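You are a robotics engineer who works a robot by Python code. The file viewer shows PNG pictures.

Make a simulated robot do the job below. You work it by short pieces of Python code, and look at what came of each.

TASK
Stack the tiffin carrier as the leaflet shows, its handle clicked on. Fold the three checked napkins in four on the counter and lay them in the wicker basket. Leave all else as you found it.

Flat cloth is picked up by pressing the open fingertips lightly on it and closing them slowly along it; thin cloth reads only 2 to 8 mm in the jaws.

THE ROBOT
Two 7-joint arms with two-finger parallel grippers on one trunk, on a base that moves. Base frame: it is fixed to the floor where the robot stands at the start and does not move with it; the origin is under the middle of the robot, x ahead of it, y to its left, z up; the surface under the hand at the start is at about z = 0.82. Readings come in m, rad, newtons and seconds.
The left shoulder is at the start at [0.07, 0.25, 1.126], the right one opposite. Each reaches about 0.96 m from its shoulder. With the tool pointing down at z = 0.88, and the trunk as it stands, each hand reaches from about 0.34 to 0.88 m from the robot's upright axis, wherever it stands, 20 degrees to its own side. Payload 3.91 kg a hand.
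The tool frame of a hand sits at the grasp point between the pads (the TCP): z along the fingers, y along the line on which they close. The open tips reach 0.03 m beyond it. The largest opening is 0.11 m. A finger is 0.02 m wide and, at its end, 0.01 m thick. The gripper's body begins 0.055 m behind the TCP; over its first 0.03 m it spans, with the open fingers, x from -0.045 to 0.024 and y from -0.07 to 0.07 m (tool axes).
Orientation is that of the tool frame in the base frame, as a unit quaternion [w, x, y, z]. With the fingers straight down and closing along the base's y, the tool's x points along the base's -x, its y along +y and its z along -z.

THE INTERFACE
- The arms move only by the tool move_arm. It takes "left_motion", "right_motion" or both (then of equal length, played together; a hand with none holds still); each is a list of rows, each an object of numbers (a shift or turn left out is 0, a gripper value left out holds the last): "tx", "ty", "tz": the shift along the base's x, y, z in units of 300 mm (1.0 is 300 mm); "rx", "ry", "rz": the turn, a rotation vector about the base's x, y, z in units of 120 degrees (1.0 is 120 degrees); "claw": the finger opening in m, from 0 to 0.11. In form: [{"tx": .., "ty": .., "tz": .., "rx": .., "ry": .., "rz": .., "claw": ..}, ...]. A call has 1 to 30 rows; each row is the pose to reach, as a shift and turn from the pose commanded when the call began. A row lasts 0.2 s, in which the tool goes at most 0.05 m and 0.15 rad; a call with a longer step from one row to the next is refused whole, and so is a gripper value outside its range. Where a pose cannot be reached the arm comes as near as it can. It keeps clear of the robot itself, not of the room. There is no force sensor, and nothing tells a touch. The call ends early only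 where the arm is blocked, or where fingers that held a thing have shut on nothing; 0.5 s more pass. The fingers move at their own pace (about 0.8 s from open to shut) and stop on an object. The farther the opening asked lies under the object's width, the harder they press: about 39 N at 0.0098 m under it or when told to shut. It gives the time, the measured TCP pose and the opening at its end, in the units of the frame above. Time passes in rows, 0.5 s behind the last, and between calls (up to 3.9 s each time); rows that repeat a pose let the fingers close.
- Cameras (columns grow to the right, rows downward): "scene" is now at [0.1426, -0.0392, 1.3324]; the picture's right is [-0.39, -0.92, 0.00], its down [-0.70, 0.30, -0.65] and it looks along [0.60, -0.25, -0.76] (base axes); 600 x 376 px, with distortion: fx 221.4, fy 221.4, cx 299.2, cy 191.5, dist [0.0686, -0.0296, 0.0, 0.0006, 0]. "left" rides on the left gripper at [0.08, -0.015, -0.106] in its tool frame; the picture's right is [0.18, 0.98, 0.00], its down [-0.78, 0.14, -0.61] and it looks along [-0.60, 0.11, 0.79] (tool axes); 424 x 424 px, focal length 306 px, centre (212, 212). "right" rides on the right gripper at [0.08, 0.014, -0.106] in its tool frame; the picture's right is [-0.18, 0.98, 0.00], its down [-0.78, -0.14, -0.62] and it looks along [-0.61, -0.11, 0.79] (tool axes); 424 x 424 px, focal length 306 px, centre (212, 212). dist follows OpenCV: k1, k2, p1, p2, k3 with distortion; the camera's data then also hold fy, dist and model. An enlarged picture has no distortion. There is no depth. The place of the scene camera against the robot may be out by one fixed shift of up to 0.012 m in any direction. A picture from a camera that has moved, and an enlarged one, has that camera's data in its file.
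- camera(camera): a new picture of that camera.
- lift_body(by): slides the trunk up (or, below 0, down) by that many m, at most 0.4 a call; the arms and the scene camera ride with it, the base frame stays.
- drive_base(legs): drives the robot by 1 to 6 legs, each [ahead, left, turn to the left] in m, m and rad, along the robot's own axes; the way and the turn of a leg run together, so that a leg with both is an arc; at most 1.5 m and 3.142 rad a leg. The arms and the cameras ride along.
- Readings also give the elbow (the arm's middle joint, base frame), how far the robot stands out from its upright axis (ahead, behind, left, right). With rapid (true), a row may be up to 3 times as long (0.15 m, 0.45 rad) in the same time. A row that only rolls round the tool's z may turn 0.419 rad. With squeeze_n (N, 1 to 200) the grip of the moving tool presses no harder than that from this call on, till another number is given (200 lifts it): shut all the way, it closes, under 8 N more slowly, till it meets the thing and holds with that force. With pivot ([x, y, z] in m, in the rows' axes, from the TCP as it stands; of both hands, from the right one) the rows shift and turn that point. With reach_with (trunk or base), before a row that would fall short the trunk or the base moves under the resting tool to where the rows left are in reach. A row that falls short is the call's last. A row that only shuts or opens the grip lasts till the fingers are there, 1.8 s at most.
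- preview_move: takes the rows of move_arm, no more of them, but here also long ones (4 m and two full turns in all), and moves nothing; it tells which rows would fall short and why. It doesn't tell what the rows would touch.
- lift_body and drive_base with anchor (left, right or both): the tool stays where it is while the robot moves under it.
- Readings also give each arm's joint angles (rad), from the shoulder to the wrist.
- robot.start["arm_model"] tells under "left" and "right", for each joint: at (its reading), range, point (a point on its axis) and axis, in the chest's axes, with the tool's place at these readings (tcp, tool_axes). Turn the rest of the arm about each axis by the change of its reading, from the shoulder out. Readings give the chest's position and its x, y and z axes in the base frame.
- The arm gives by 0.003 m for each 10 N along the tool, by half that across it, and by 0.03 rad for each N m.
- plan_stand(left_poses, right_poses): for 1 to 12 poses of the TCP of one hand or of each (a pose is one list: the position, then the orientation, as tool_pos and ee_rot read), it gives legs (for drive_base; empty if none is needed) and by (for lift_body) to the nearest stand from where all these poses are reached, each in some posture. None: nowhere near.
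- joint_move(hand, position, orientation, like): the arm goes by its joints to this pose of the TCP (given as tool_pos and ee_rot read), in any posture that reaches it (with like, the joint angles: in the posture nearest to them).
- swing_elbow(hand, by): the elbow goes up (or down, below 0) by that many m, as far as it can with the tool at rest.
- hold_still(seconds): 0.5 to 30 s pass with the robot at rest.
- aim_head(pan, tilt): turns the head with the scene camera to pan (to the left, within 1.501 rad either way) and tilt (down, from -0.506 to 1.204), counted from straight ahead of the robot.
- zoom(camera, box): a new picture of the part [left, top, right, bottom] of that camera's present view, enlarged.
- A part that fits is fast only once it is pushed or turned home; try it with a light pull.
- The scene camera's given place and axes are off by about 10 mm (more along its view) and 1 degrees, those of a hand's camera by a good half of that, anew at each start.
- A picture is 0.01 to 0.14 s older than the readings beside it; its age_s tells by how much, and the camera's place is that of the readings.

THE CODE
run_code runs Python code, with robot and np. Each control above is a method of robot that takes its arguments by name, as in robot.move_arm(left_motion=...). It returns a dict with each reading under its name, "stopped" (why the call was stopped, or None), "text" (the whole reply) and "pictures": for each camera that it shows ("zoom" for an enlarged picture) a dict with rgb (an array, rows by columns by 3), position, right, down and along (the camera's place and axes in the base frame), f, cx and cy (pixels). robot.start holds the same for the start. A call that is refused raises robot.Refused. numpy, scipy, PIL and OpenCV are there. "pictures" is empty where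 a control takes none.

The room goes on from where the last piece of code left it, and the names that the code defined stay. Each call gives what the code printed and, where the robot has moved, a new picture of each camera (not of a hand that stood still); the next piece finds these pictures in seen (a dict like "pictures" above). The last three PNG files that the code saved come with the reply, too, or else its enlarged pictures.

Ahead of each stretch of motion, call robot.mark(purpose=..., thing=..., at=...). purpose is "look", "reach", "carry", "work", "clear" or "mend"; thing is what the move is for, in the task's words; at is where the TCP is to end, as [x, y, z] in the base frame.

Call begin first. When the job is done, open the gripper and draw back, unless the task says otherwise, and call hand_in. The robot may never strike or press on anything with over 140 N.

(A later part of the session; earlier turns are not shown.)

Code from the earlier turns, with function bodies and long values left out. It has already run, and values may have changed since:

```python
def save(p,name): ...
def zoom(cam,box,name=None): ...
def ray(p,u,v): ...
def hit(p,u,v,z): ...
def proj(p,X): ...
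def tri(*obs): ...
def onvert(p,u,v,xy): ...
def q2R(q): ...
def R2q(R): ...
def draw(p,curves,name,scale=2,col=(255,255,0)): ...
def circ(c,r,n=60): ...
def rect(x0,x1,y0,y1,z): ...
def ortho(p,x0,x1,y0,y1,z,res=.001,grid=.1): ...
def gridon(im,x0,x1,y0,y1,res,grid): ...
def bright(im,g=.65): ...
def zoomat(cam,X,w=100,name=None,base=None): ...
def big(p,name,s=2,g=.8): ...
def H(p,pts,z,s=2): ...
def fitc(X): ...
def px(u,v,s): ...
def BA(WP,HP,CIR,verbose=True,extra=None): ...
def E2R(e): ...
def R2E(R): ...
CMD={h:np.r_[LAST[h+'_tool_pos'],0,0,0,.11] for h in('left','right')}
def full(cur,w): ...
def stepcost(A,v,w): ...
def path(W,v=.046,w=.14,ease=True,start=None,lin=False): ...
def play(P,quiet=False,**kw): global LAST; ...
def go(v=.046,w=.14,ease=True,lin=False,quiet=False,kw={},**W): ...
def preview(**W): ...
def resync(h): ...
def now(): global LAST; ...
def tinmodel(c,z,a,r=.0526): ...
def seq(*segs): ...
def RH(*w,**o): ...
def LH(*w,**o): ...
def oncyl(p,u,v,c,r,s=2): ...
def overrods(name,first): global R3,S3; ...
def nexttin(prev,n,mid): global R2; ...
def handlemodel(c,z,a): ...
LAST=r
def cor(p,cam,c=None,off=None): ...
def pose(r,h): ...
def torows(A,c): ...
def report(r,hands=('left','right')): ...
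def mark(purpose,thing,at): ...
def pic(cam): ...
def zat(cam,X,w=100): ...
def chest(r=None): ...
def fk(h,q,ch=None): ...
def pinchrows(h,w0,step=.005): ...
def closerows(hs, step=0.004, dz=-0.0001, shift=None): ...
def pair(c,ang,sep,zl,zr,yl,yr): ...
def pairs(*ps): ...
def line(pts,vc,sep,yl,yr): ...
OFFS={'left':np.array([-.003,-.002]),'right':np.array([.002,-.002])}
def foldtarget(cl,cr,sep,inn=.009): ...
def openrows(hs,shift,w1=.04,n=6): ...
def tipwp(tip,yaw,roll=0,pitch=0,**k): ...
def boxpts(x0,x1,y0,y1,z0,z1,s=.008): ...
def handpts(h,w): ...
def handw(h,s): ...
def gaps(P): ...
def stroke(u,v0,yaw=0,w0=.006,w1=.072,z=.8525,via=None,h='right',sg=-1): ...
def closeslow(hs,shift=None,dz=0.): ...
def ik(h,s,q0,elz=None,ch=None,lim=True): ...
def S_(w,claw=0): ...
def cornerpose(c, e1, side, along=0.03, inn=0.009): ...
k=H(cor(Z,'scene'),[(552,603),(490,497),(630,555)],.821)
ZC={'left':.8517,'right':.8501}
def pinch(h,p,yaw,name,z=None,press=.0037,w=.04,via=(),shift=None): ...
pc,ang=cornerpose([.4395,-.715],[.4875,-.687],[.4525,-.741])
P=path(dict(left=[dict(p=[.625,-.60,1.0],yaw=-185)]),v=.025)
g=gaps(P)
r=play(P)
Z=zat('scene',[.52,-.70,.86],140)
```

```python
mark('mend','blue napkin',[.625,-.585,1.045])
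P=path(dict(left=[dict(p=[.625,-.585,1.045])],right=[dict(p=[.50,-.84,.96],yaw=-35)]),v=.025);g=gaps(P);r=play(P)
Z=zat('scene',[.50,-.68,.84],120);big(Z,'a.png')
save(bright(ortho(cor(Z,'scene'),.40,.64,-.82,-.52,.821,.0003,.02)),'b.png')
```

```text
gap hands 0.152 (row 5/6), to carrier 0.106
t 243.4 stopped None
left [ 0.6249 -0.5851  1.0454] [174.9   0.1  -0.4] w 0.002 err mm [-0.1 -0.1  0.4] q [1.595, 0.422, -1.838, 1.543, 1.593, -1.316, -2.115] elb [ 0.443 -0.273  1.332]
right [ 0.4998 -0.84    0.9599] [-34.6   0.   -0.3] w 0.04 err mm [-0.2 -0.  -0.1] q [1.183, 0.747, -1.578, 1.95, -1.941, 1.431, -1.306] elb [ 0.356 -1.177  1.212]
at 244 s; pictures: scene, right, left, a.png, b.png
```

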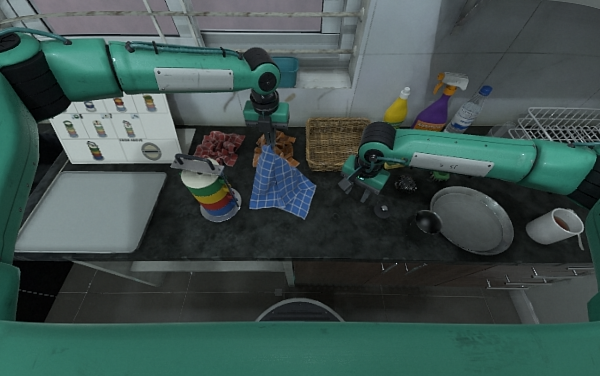

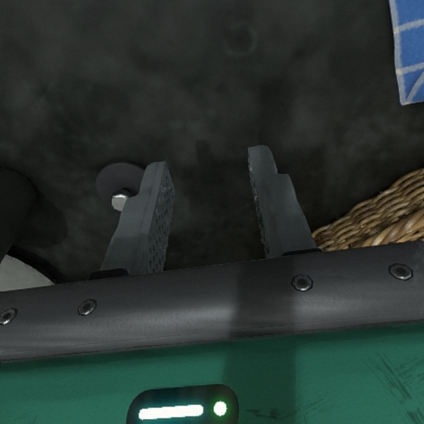

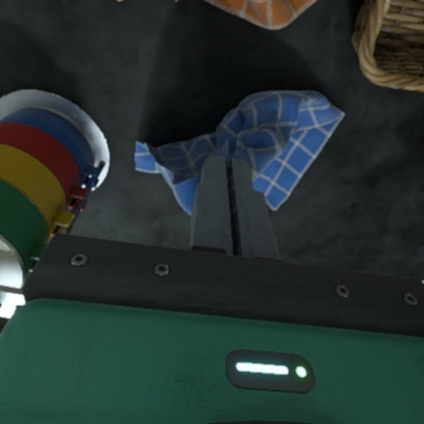

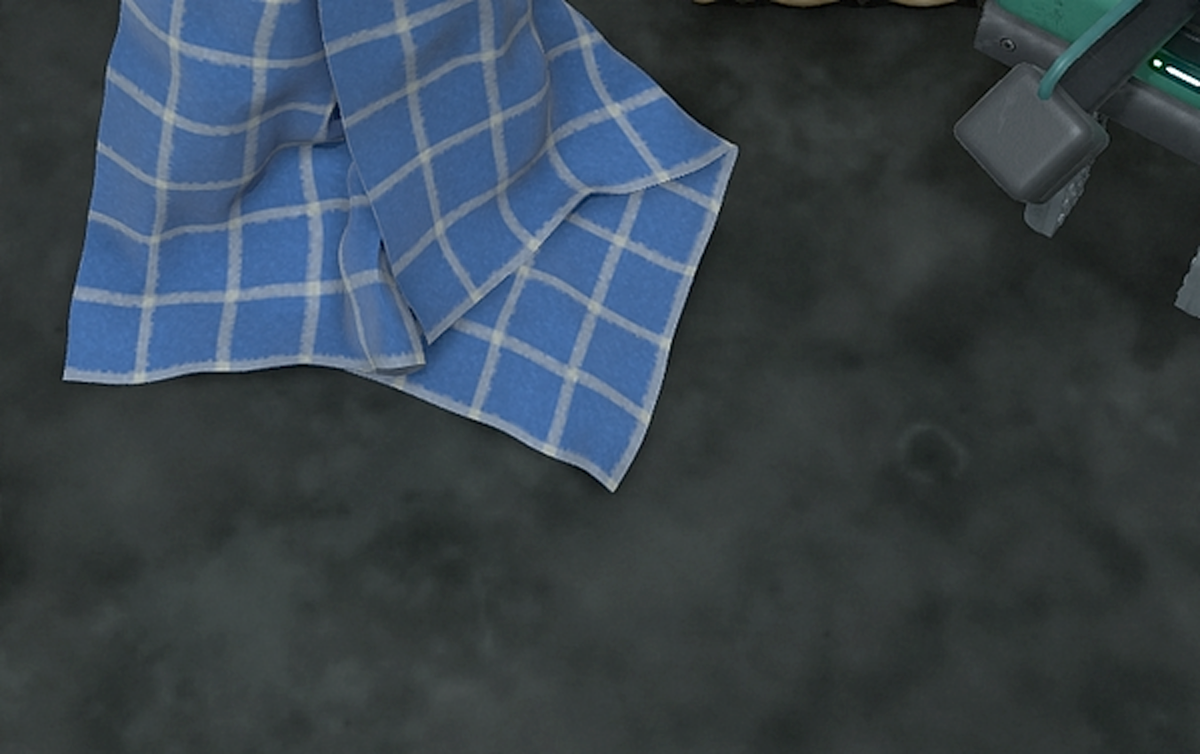

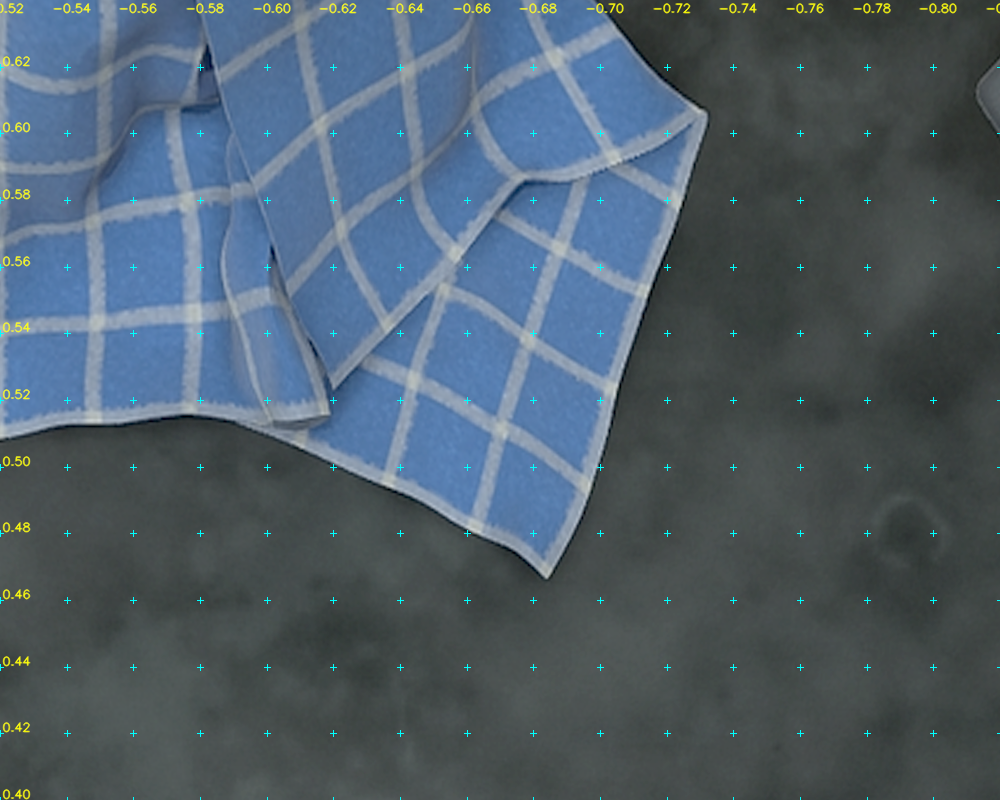

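```python
print(CMD, ZC, OFFS)
ps=pic('scene')
big(ps,'s.png',2)
```

```text
{'left': array([   0.625,   -0.585,    1.045, -185.   ,    0.   ,    0.   ,    0.   ]), 'right': array([  0.5 ,  -0.84,   0.96, -35.  ,   0.  ,   0.  ,   0.04])} {'left': 0.8517, 'right': 0.8501} {'left': array([-0.003, -0.002]), 'right': array([ 0.002, -0.002])}
at 244 s; pictures: s.png
```

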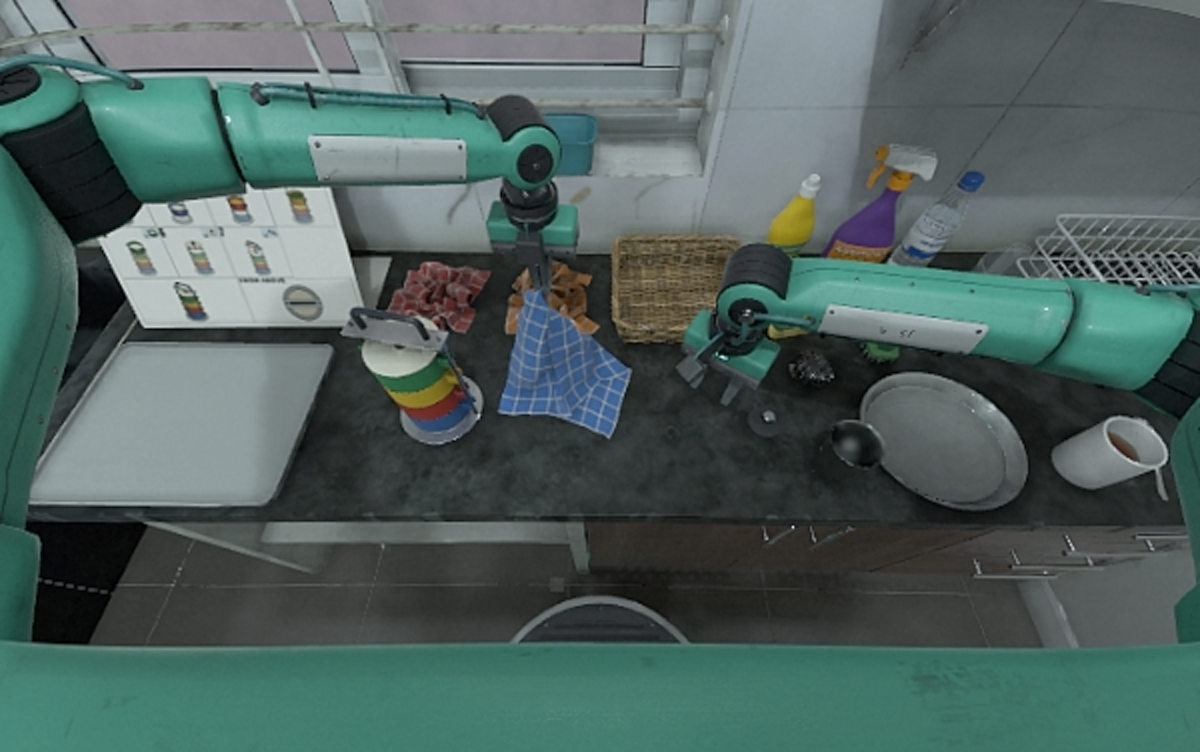

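```python
z=zoom('scene',[230,130,340,230]);print(z['rgb'].shape)
big(z,'z.png',2)
pr=pic('right');big(pr,'r.png',2)
```

```text
(377, 600, 3)
at 244 s; pictures: z.png, r.png
```

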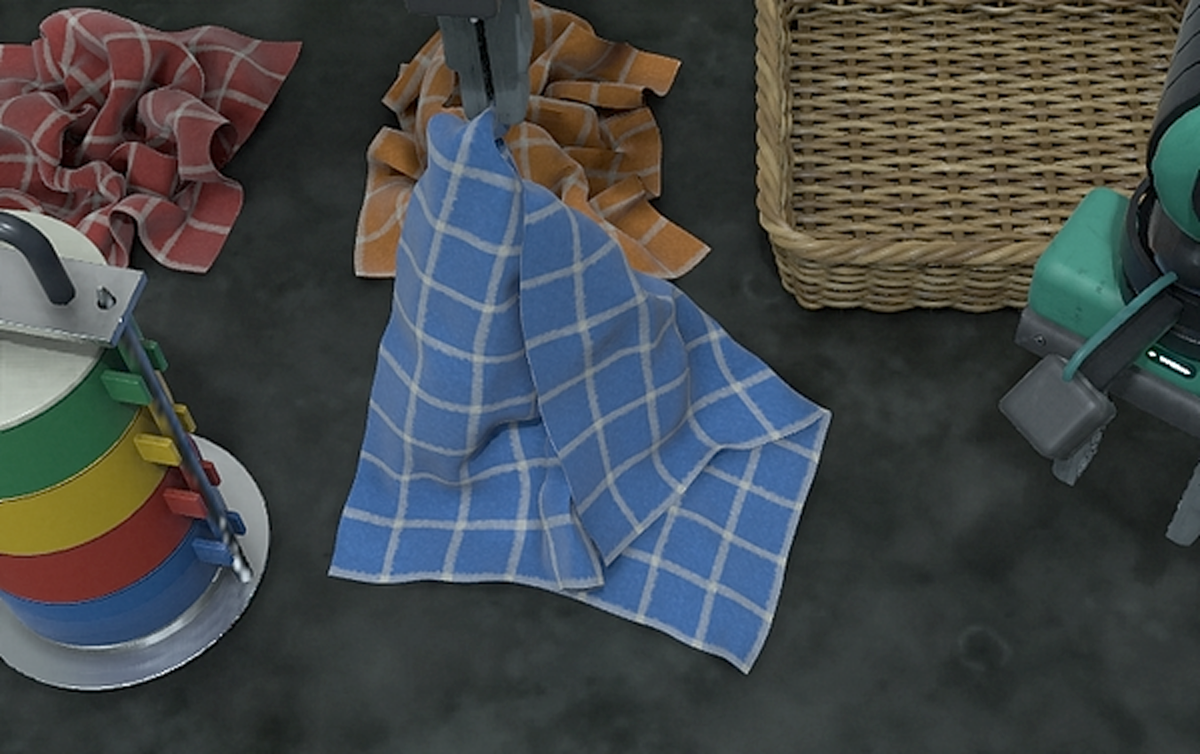

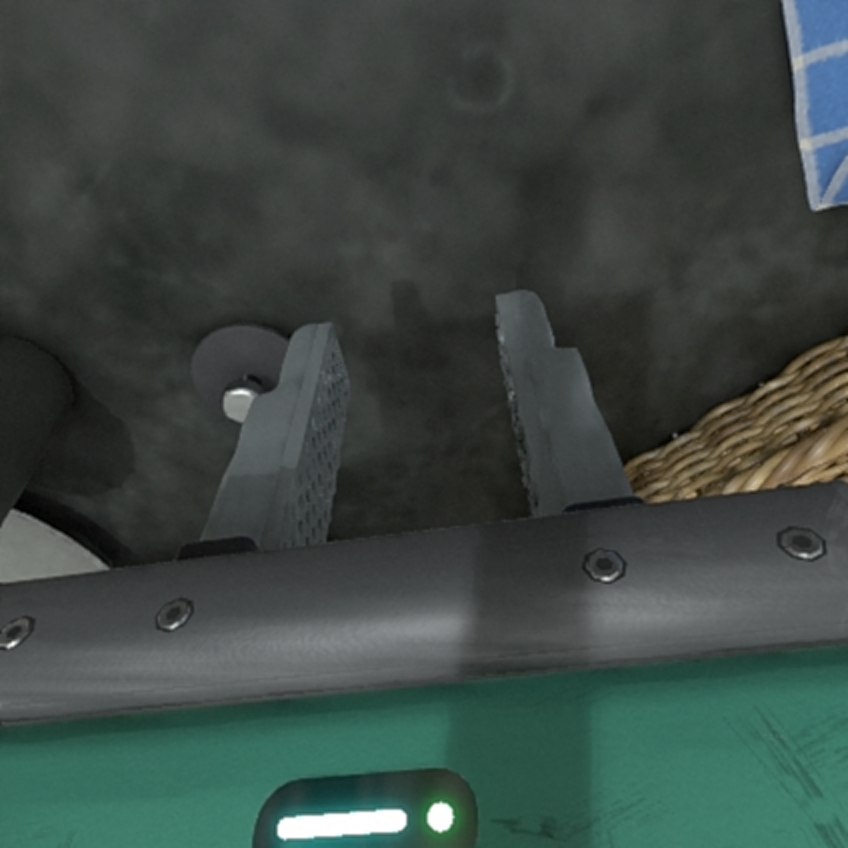

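```python
zc=cor(z,'scene')
Q=H(zc,[(747,672),(645,622),(590,598),(790,540),(330,574),(830,412),(608,565)],.822);print(Q.round(3))
p,ang=cornerpose(Q[0],Q[1],Q[3]);p=p+OFFS['right'];print(p,ang)
P=seq(RH(dict(p=[.48,-.72,.93],yaw=ang-90),dict(p=[*p,.861],yaw=ang-90,claw=.04),v=.024,ease=False))
gaps(P)
preview(right=[dict(p=[.48,-.72,.93],yaw=ang-90),dict(p=[*p,.847],yaw=ang-90,claw=.04)])
```

```text
[[ 0.469 -0.686  0.822]
 [ 0.494 -0.639  0.822]
 [ 0.506 -0.614  0.822]
 [ 0.536 -0.707  0.822]
 [ 0.519 -0.492  0.822]
 [ 0.608 -0.728  0.822]
 [ 0.523 -0.621  0.822]]
[ 0.4936 -0.6639] 61.51682458160356
gap hands 0.058 (row 9/10), to carrier 0.114
every row is in reach
at 244 s; pictures: scene
```

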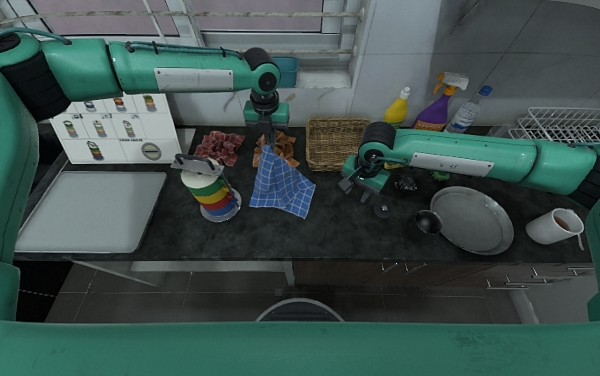

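```python
yaw=ang-90;e=np.array([np.cos(np.radians(ang)),np.sin(np.radians(ang)),0])
r=pinch('right',p,yaw,'blue napkin',press=.003,via=[dict(p=[.485,-.71,.915],yaw=yaw)],shift=-e*.007)
big(pic('right'),'r.png',2)
```

```text
gap hands 0.057 (row 8/12), to carrier 0.114
t 246.9 stopped None
right [ 0.494  -0.6623  0.8514] [-28.2  -0.1   0. ] w 0.0398 err mm [0.3 1.6 4.3] q [1.052, 0.284, -1.674, 1.59, -2.091, 1.349, -1.255] elb [ 0.409 -1.012  1.134]
t 268.9 stopped None
right [ 0.4907 -0.6676  0.8513] [-28.5  -0.1   0.1] w 0.0017 err mm [0.4 2.5 4.2] q [1.052, 0.3, -1.676, 1.611, -2.094, 1.349, -1.246] elb [ 0.407 -1.018  1.134]
at 269 s; pictures: scene, right, r.png
```

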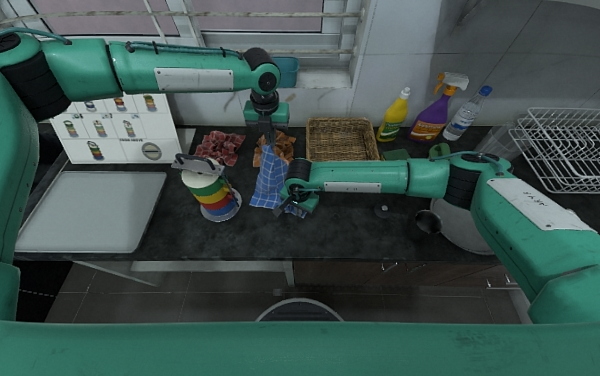

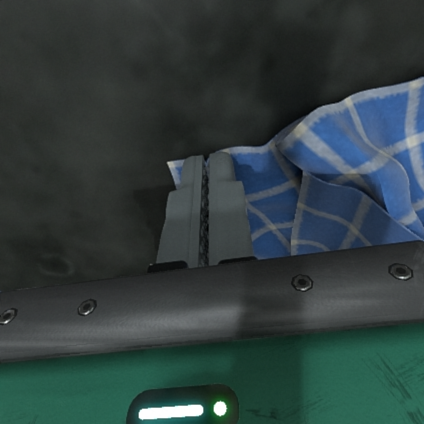

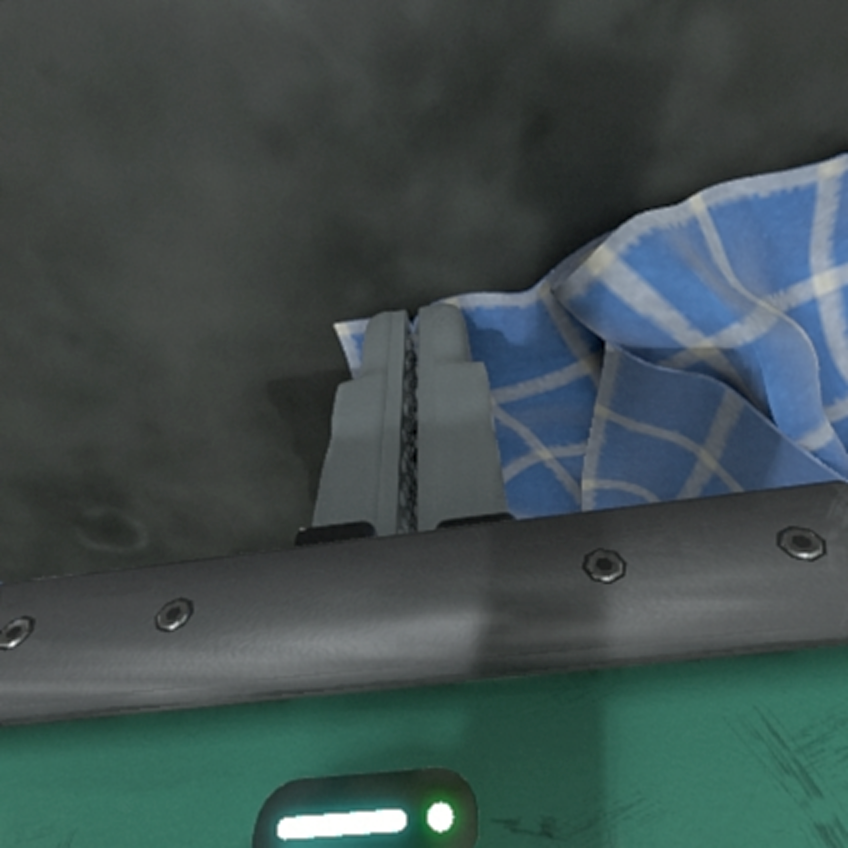

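```python
z1=zoom('right',[160,125,260,225]);big(z1,'z.png',2,g=.6)
print(LAST['text'])
```

```text
clock: 268.9
left_tool_pos: [0.5429, -0.6605, 1.0455]
left_ee_rot: [-0.003, 0.994, -0.11, 0.001]
left_gripper_width: 0.002
left_joint angles: [1.595, 0.421, -1.838, 1.543, 1.592, -1.316, -2.115]
left_elbow: [0.404, -0.3289, 1.332]
right_tool_pos: [0.3994, -0.7259, 0.8513]
right_ee_rot: [0.001, 0.309, 0.951, 0.001]
right_gripper_width: 0.0017
right_joint angles: [1.052, 0.3, -1.676, 1.611, -2.094, 1.349, -1.246]
right_elbow: [0.2709, -1.0628, 1.134]
right joints allow a turn about the tool's z of: [4.887, -1.92]
trunk travel left (down, up): [-0.763, 0.177]
robot x, y, heading: [-0.0895, -0.6679, -0.132]
stands out: [0.73, 0.29, 0.48, 0.42]
chest position: [-0.0814, -0.6644, 1.3278]
chest axes: [[0.9917, -0.1287, -0.0037], [0.1287, 0.9917, -0.0004], [0.0037, -0.0001, 1.0]]
head pan, tilt: [0.0, 1.002]
at 269 s; pictures: z.png
```

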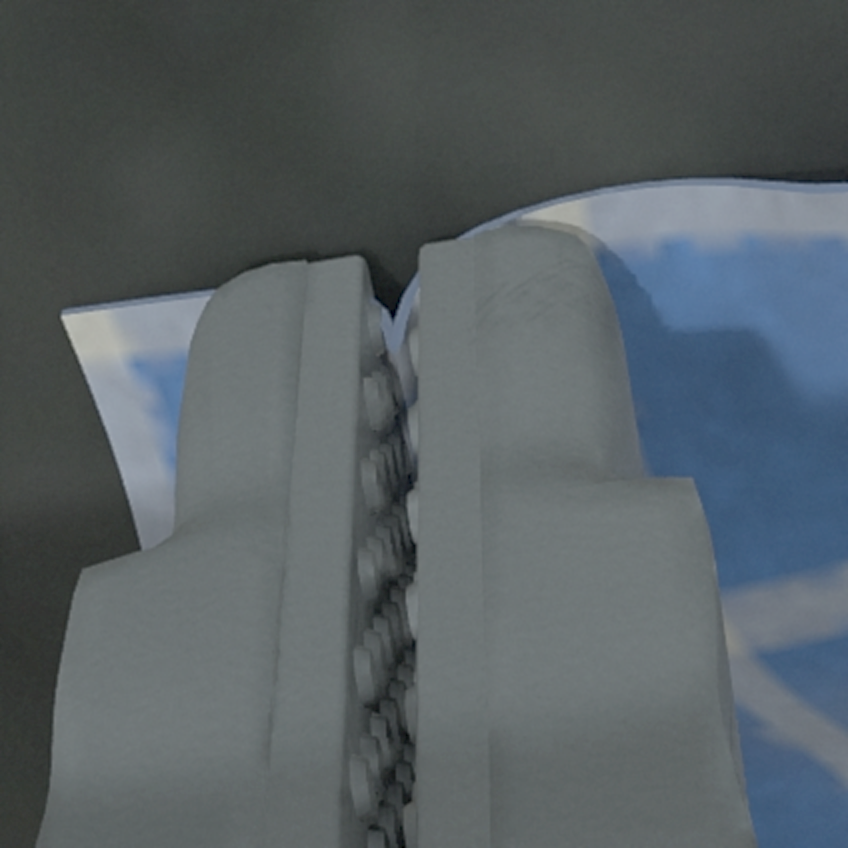

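```python
W=dict(right=[dict(p=[.485,-.68,.872]),dict(p=[.43,-.80,.875],yaw=-20),dict(p=[.40,-.86,.868],yaw=-16)],
       left=[dict(p=[.625,-.59,1.045]),dict(p=[.63,-.645,1.0]),dict(p=[.648,-.65,.91])])
P=path(W,v=.028);g=gaps(P)
print(np.linalg.norm(P['left'][:,:3]-P['right'][:,:3],axis=1).round(3))
assert min(g)>.025
mark('work','blue napkin',[.40,-.86,.868]);r=play(P)
z=zoom('scene',[240,130,380,250]);big(z,'z.png',2)
```

```text
gap hands 0.064 (row 0/11), to carrier 0.115
[0.245 0.244 0.251 0.258 0.266 0.276 0.29  0.303 0.314 0.323 0.328]
t 271.6 stopped None
right [ 0.4    -0.8601  0.8678] [-16.    0.2  -0. ] w 0.0017 err mm [-0.  -0.1 -0.2] q [1.058, 0.826, -1.782, 2.08, -2.189, 1.26, -1.466] elb [ 0.318 -1.2    1.184]
left [ 0.6485 -0.6503  0.9103] [174.9   0.1  -0.4] w 0.002 err mm [ 0.5 -0.3  0.3] q [1.391, 0.185, -1.908, 1.206, 1.522, -1.166, -2.169] elb [ 0.46  -0.364  1.25 ]
at 272 s; pictures: scene, right, left, z.png
```

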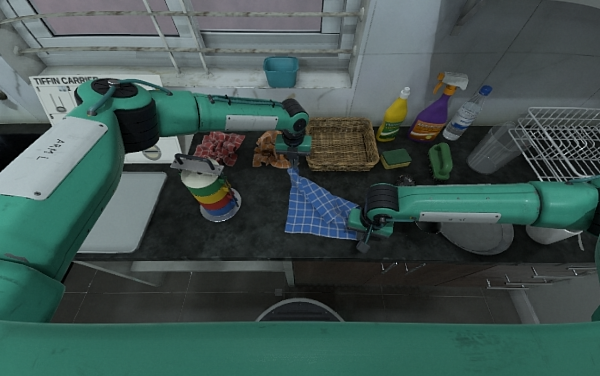

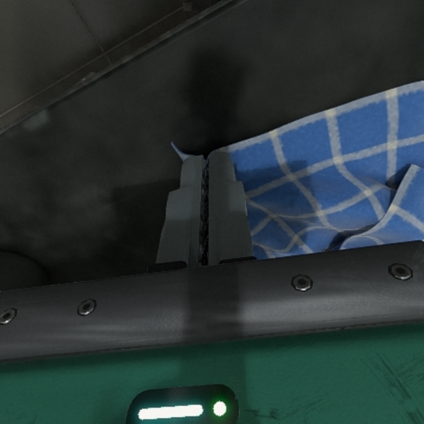

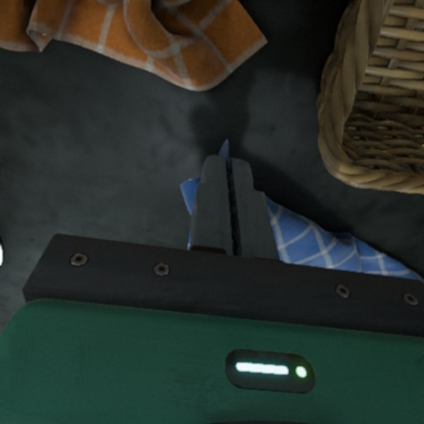

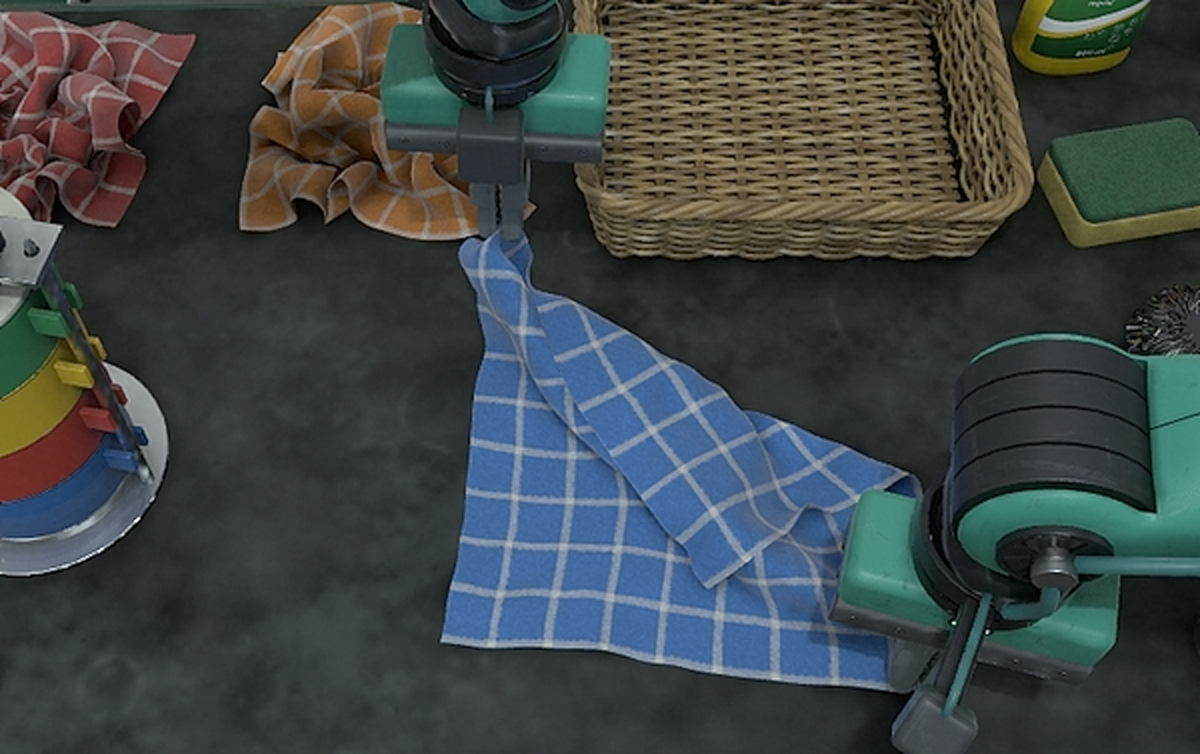

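```python
zc=cor(z,'scene')
Q=H(zc,[(441,641),(548,647),(460,535)],.822);print(Q.round(3))
p,ang=cornerpose(*Q);p=p+OFFS['left'];print(p,ang)
yaw=ang-90
while yaw>-100: yaw-=180
print(yaw)
P1=seq(LH(dict(p=[.655,-.645,.868]),v=.022),LH(dict(d=[.004,0,.004],claw=.04),one=True),LH(dict(d=[.003,0,.012]),one=True),LH(dict(d=[0,0,.02]),one=True))
P2=path(dict(left=[dict(p=[.63,-.64,.93]),dict(p=[p[0]+.02,p[1],.915],yaw=yaw),dict(p=[*p,.875],yaw=yaw)]),start=dict(left=P1['left'][-1]),v=.04)
P=dict(left=np.vstack([P1['left'],P2['left']]));g=gaps(P)
assert min(g)>.025
mark('clear','blue napkin',[.66,-.645,.90]);r=play(P1)
mark('reach','blue napkin',[*p,.852]);r=play(P2)
pl=pic('left');big(pl,'l.png',2)
print(proj(cor(pl,'left'),[[*(Q[0][:2]+OFFS['left']),.822]])*2)
```

```text
[[ 0.423 -0.62   0.822]
 [ 0.419 -0.675  0.822]
 [ 0.484 -0.628  0.822]]
[ 0.4268 -0.6527] -93.57360587084167
-183.57360587084167
gap hands 0.077 (row 15/16), to carrier 0.119
t 273.6 stopped None
left [ 0.6613 -0.6452  0.9046] [174.9  -0.2  -0.4] w 0.0398 err mm [-0.7 -0.2  0.6] q [1.379, 0.173, -1.902, 1.145, 1.536, -1.166, -2.22] elb [ 0.459 -0.369  1.245]
t 275.8 stopped None
left [ 0.4261 -0.653   0.8754] [176.4   0.3  -0. ] w 0.0398 err mm [-0.7 -0.3  0.4] q [1.34, 0.295, -2.046, 1.854, 1.166, -1.134, -1.499] elb [ 0.446 -0.321  1.231]
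[[338.2774 312.0776]]
at 276 s; pictures: scene, left, l.png
```

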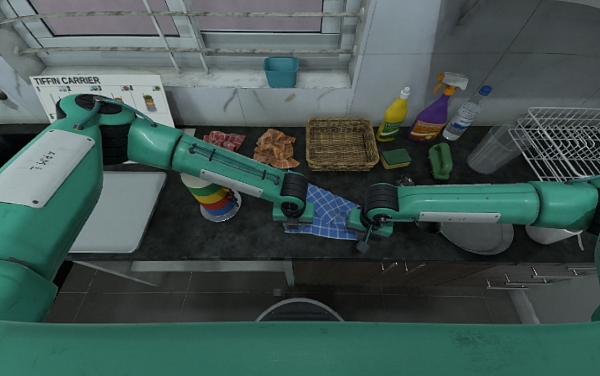

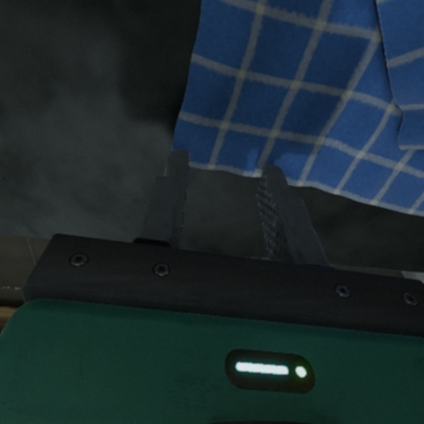

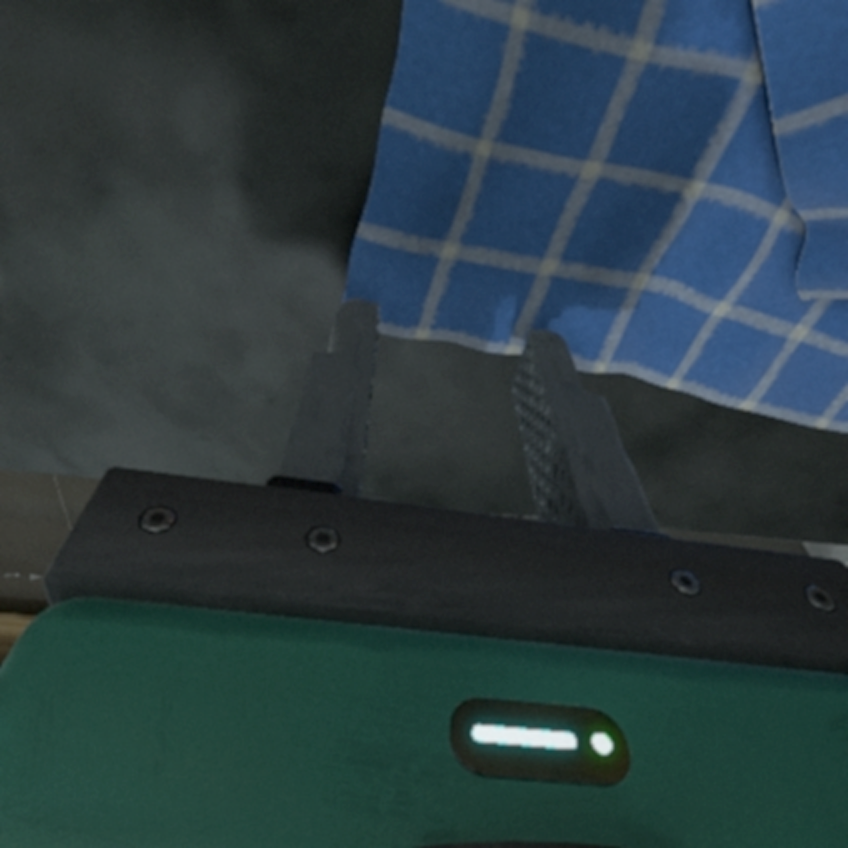

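```python
e=np.array([np.cos(np.radians(ang)),np.sin(np.radians(ang)),0])
r=pinch('left',p+[-.001,0],yaw,'blue napkin',press=.003,shift=e*.016)
z1=zoom('left',[160,125,280,245]);big(z1,'z.png',2,g=.5)
```

```text
gap hands 0.077 (row 2/4), to carrier 0.138
t 276.9 stopped None
left [ 0.4251 -0.6533  0.8524] [176.4   0.3  -0.1] w 0.04 err mm [-0.7 -0.6  3.7] q [1.314, 0.276, -2.077, 1.81, 1.141, -1.098, -1.499] elb [ 0.444 -0.327  1.22 ]
t 278.8 stopped None
left [ 0.4241 -0.6687  0.8525] [176.4  -0.   -0.5] w 0.0084 err mm [-0.7 -0.   3.8] q [1.307, 0.237, -2.065, 1.782, 1.161, -1.115, -1.497] elb [ 0.447 -0.343  1.217]
at 279 s; pictures: scene, left, z.png
```

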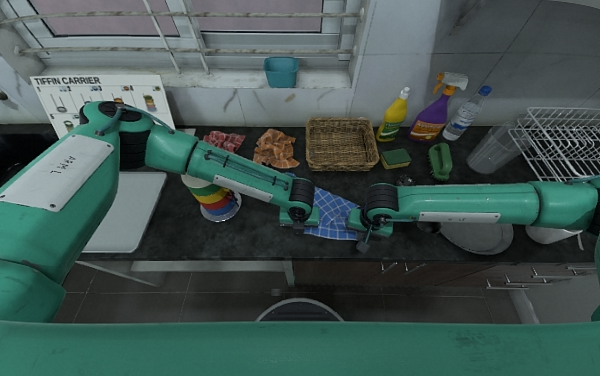

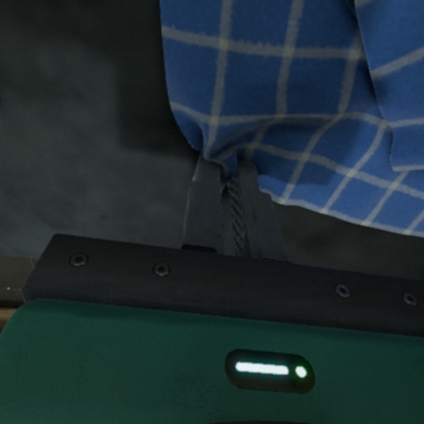

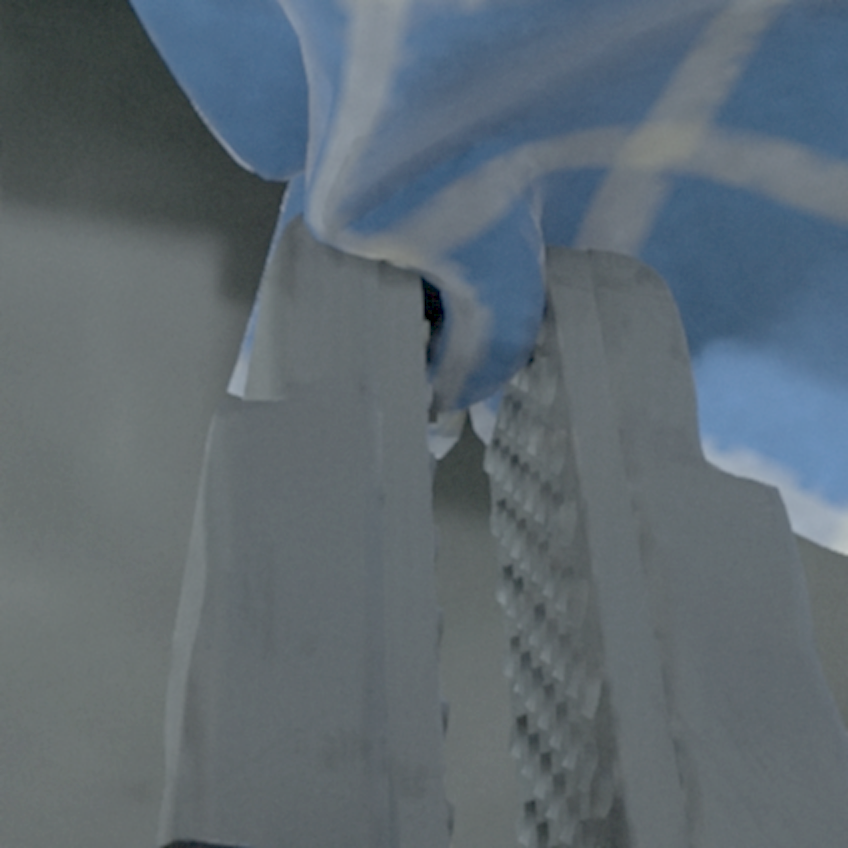

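```python
mark('work','blue napkin',[.38,-.642,1.175])
r=play(seq(LH(dict(d=[0,0,.0015]),one=True),LH(dict(d=[0,0,.0015]),one=True),LH(dict(d=[0,0,.002]),one=True)))
z1=zoom('left',[160,125,280,245]);big(z1,'z.png',2,g=.5)
```

```text
t 279.7 stopped None
left [ 0.424  -0.669   0.8542] [176.4  -0.1  -0.3] w 0.0081 err mm [-0.7 -0.3  0.5] q [1.309, 0.237, -2.063, 1.787, 1.161, -1.117, -1.494] elb [ 0.447 -0.343  1.217]
at 280 s; pictures: scene, z.png
```

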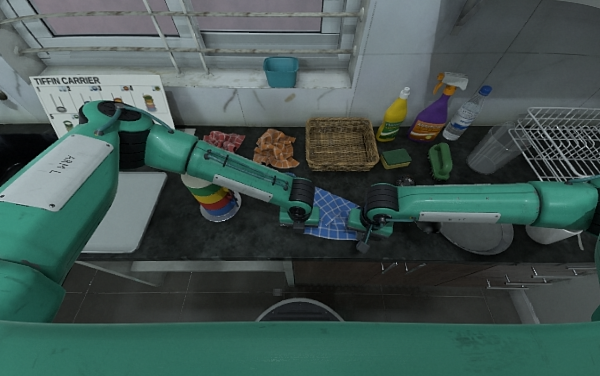

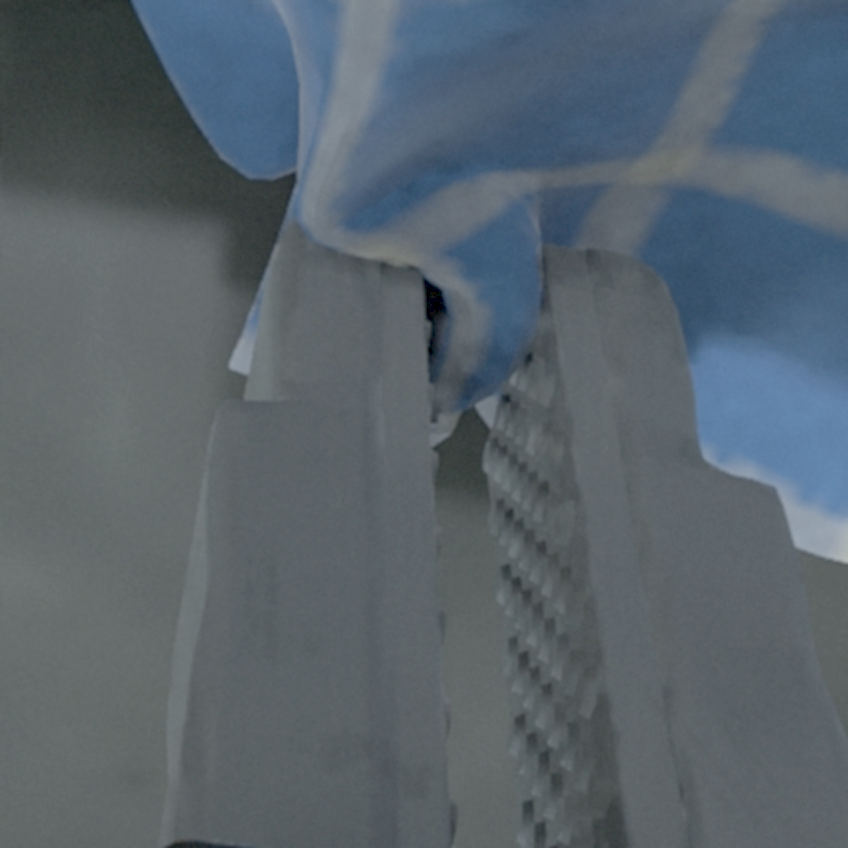

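```python
W=pairs(([.415,-.76],84,.191,.885,.89,-183,-12),([.43,-.75],88,.192,1.0,1.0,-181,-4),([.39,-.74],90,.193,1.175,1.175,-180,0))
P=path(W,v=.04);g=gaps(P);assert min(g)>.025
r=play(P)
z=zoom('scene',[230,150,400,300]);big(z,'z.png',2)
```

```text
gap hands 0.060 (row 0/10), to carrier 0.138
t 282.6 stopped None
left [ 0.3894 -0.6436  1.175 ] [-180.    0.    0.] w 0.0022 err mm [-0.6 -0.1 -0. ] q [1.796, 0.41, -1.665, 2.196, 1.733, -1.449, -1.377] elb [ 0.436 -0.278  1.409]
right [ 0.3898 -0.837   1.1753] [ 0.2 -0.2  0.1] w 0.0017 err mm [-0.2 -0.5  0.3] q [1.593, 0.84, -1.459, 2.374, -1.473, 1.649, -1.604] elb [ 0.353 -1.204  1.336]
at 283 s; pictures: scene, right, left, z.png
```

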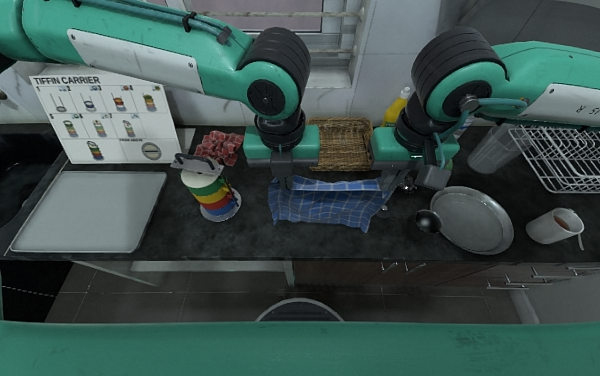

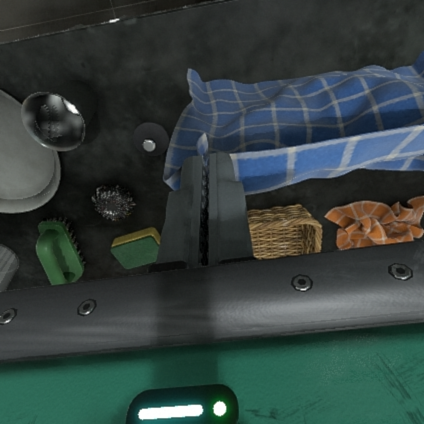

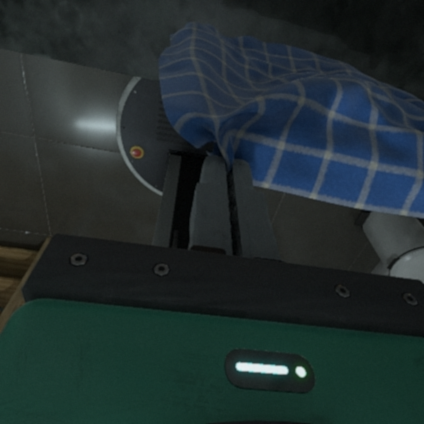

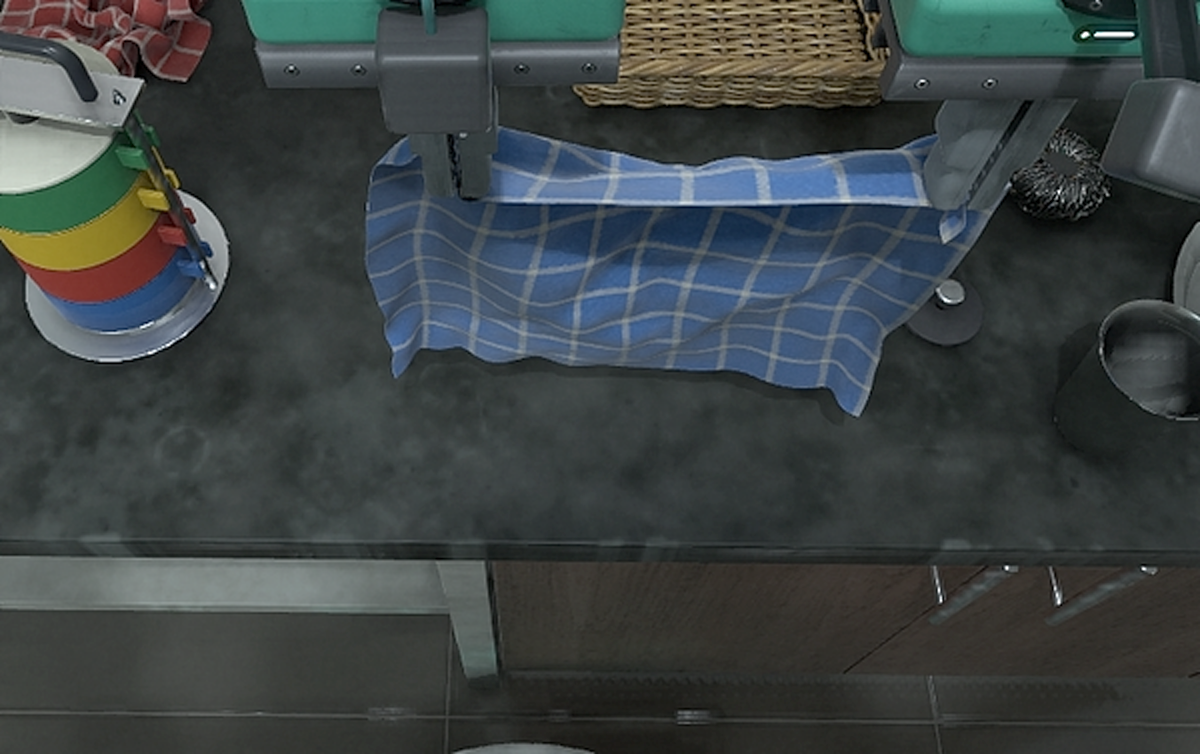

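```python
W=pairs(*[([u,v],90,.193,z,z,-180,0) for u,v,z in [(.365,-.725,1.168),(.36,-.72,1.15),(.395,-.72,1.118),(.47,-.72,1.065),(.56,-.72,1.005)]])
P=path(W,v=.026);g=gaps(P);assert min(g)>.025
mark('work','blue napkin',[.56,-.623,1.005]);r=play(P)
z=zoom('scene',[240,130,380,250]);big(z,'z.png',2)
```

```text
gap hands 0.065 (row 1/13), to carrier 0.103
t 286.1 stopped None
left [ 0.5592 -0.6243  1.005 ] [179.9   0.1  -0.4] w 0.0022 err mm [-0.8 -0.8 -0. ] q [1.536, 0.382, -1.866, 1.693, 1.491, -1.274, -1.817] elb [ 0.448 -0.288  1.309]
right [ 0.5588 -0.8169  1.0047] [ 0.2 -0.3 -0.3] w 0.0017 err mm [-1.2 -0.4 -0.3] q [1.365, 0.649, -1.646, 1.803, -1.787, 1.419, -1.967] elb [ 0.396 -1.145  1.259]
at 286 s; pictures: scene, right, left, z.png
```

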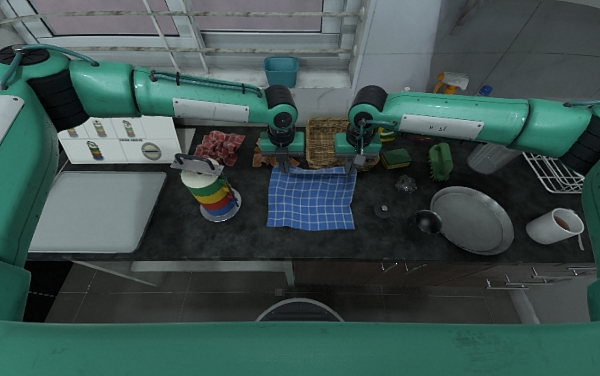

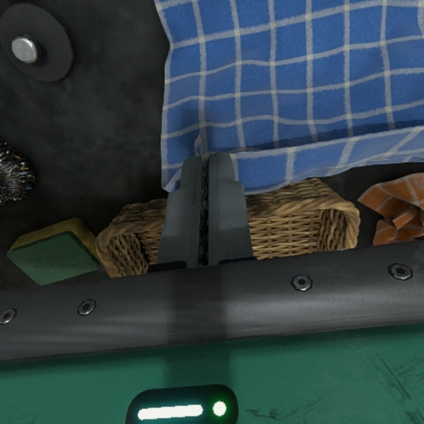

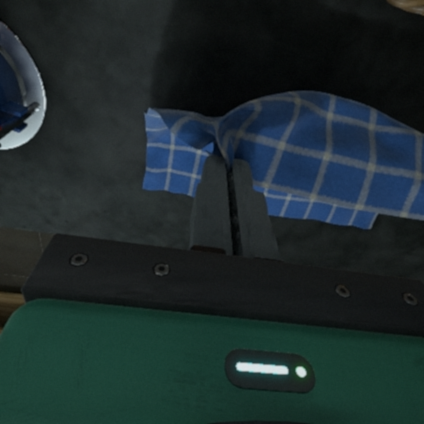

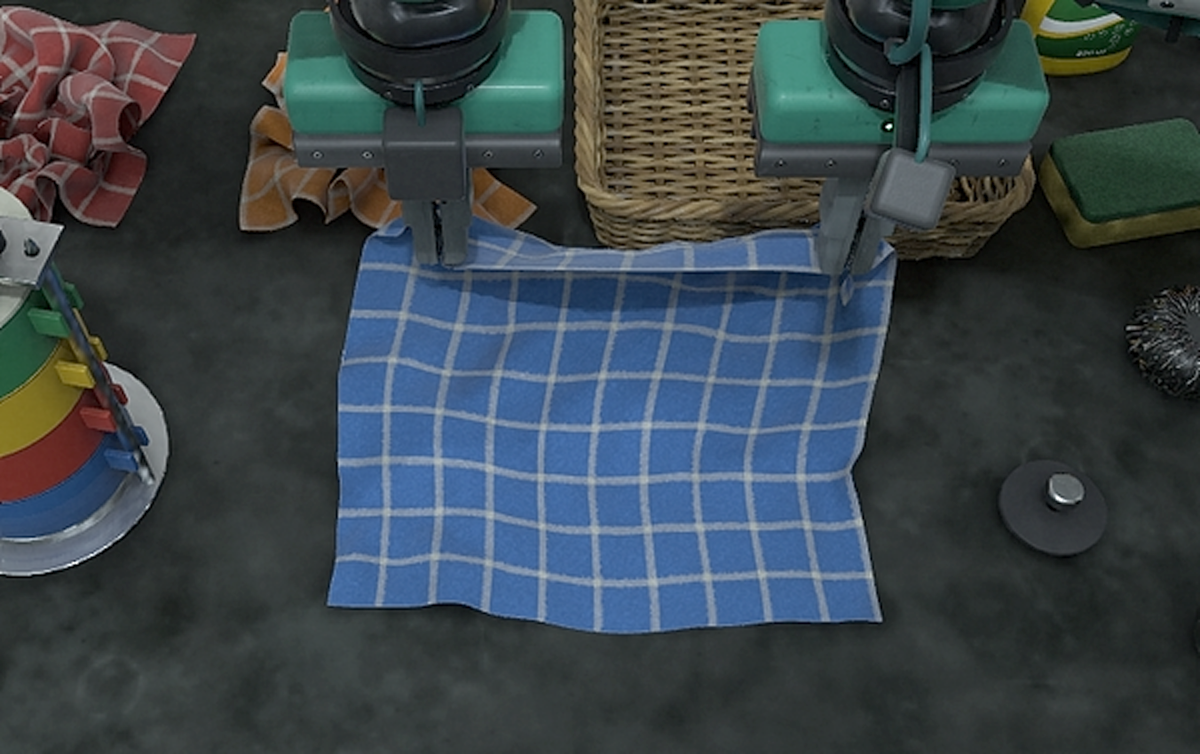

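```python
zc=cor(z,'scene')
Q=H(zc,[(328,604),(881,621),(630,632),(341,460),(851,470)],.822);print(Q.round(3),np.linalg.norm(Q[0]-Q[1]))
c,ang,n=foldtarget(Q[0],Q[1],.193);print(c,ang,n)
c=c-n*.003
def foldrows(c,ang,n,sep,yl=-180,yr=0):
    dy=ang-90
    return pairs((c+n*.088,ang,sep,.962,.962,yl+dy,yr+dy),(c+n*.04,ang,sep,.915,.915,yl+dy,yr+dy),(c+n*.004,ang,sep,.872,.872,yl+dy,yr+dy))
P=path(foldrows(c,ang,n,.193),v=.026);g=gaps(P);assert min(g)>.025
mark('work','blue napkin',[*P['left'][-1][:2],.852]);r=play(P)
big(pic('left'),'l.png',2);big(pic('right'),'r.png',2)
z=zoom('scene',[240,130,380,250]);big(z,'z.png',2)
```

```text
[[ 0.444 -0.559  0.822]
 [ 0.433 -0.85   0.822]
 [ 0.428 -0.718  0.822]
 [ 0.531 -0.559  0.822]
 [ 0.523 -0.845  0.822]] 0.2912747762872747
[ 0.447  -0.7064] 87.92977580651419 [ 0.9993 -0.0361]
gap hands 0.065 (row 1/9), to carrier 0.087
t 289.1 stopped None
left [ 0.4517 -0.611   0.8721] [178.    0.    0.1] w 0.0022 err mm [ 0.3 -1.   0.1] q [1.34, 0.398, -2.035, 1.843, 1.178, -1.115, -1.588] elb [ 0.434 -0.281  1.233]
right [ 0.4446 -0.8036  0.8722] [-1.7 -0.  -0.1] w 0.0017 err mm [ 0.1 -0.8  0.2] q [1.129, 0.651, -1.787, 1.943, -2.1, 1.274, -1.698] elb [ 0.368 -1.147  1.183]
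at 289 s; pictures: scene, right, left, l.png, r.png, z.png
```

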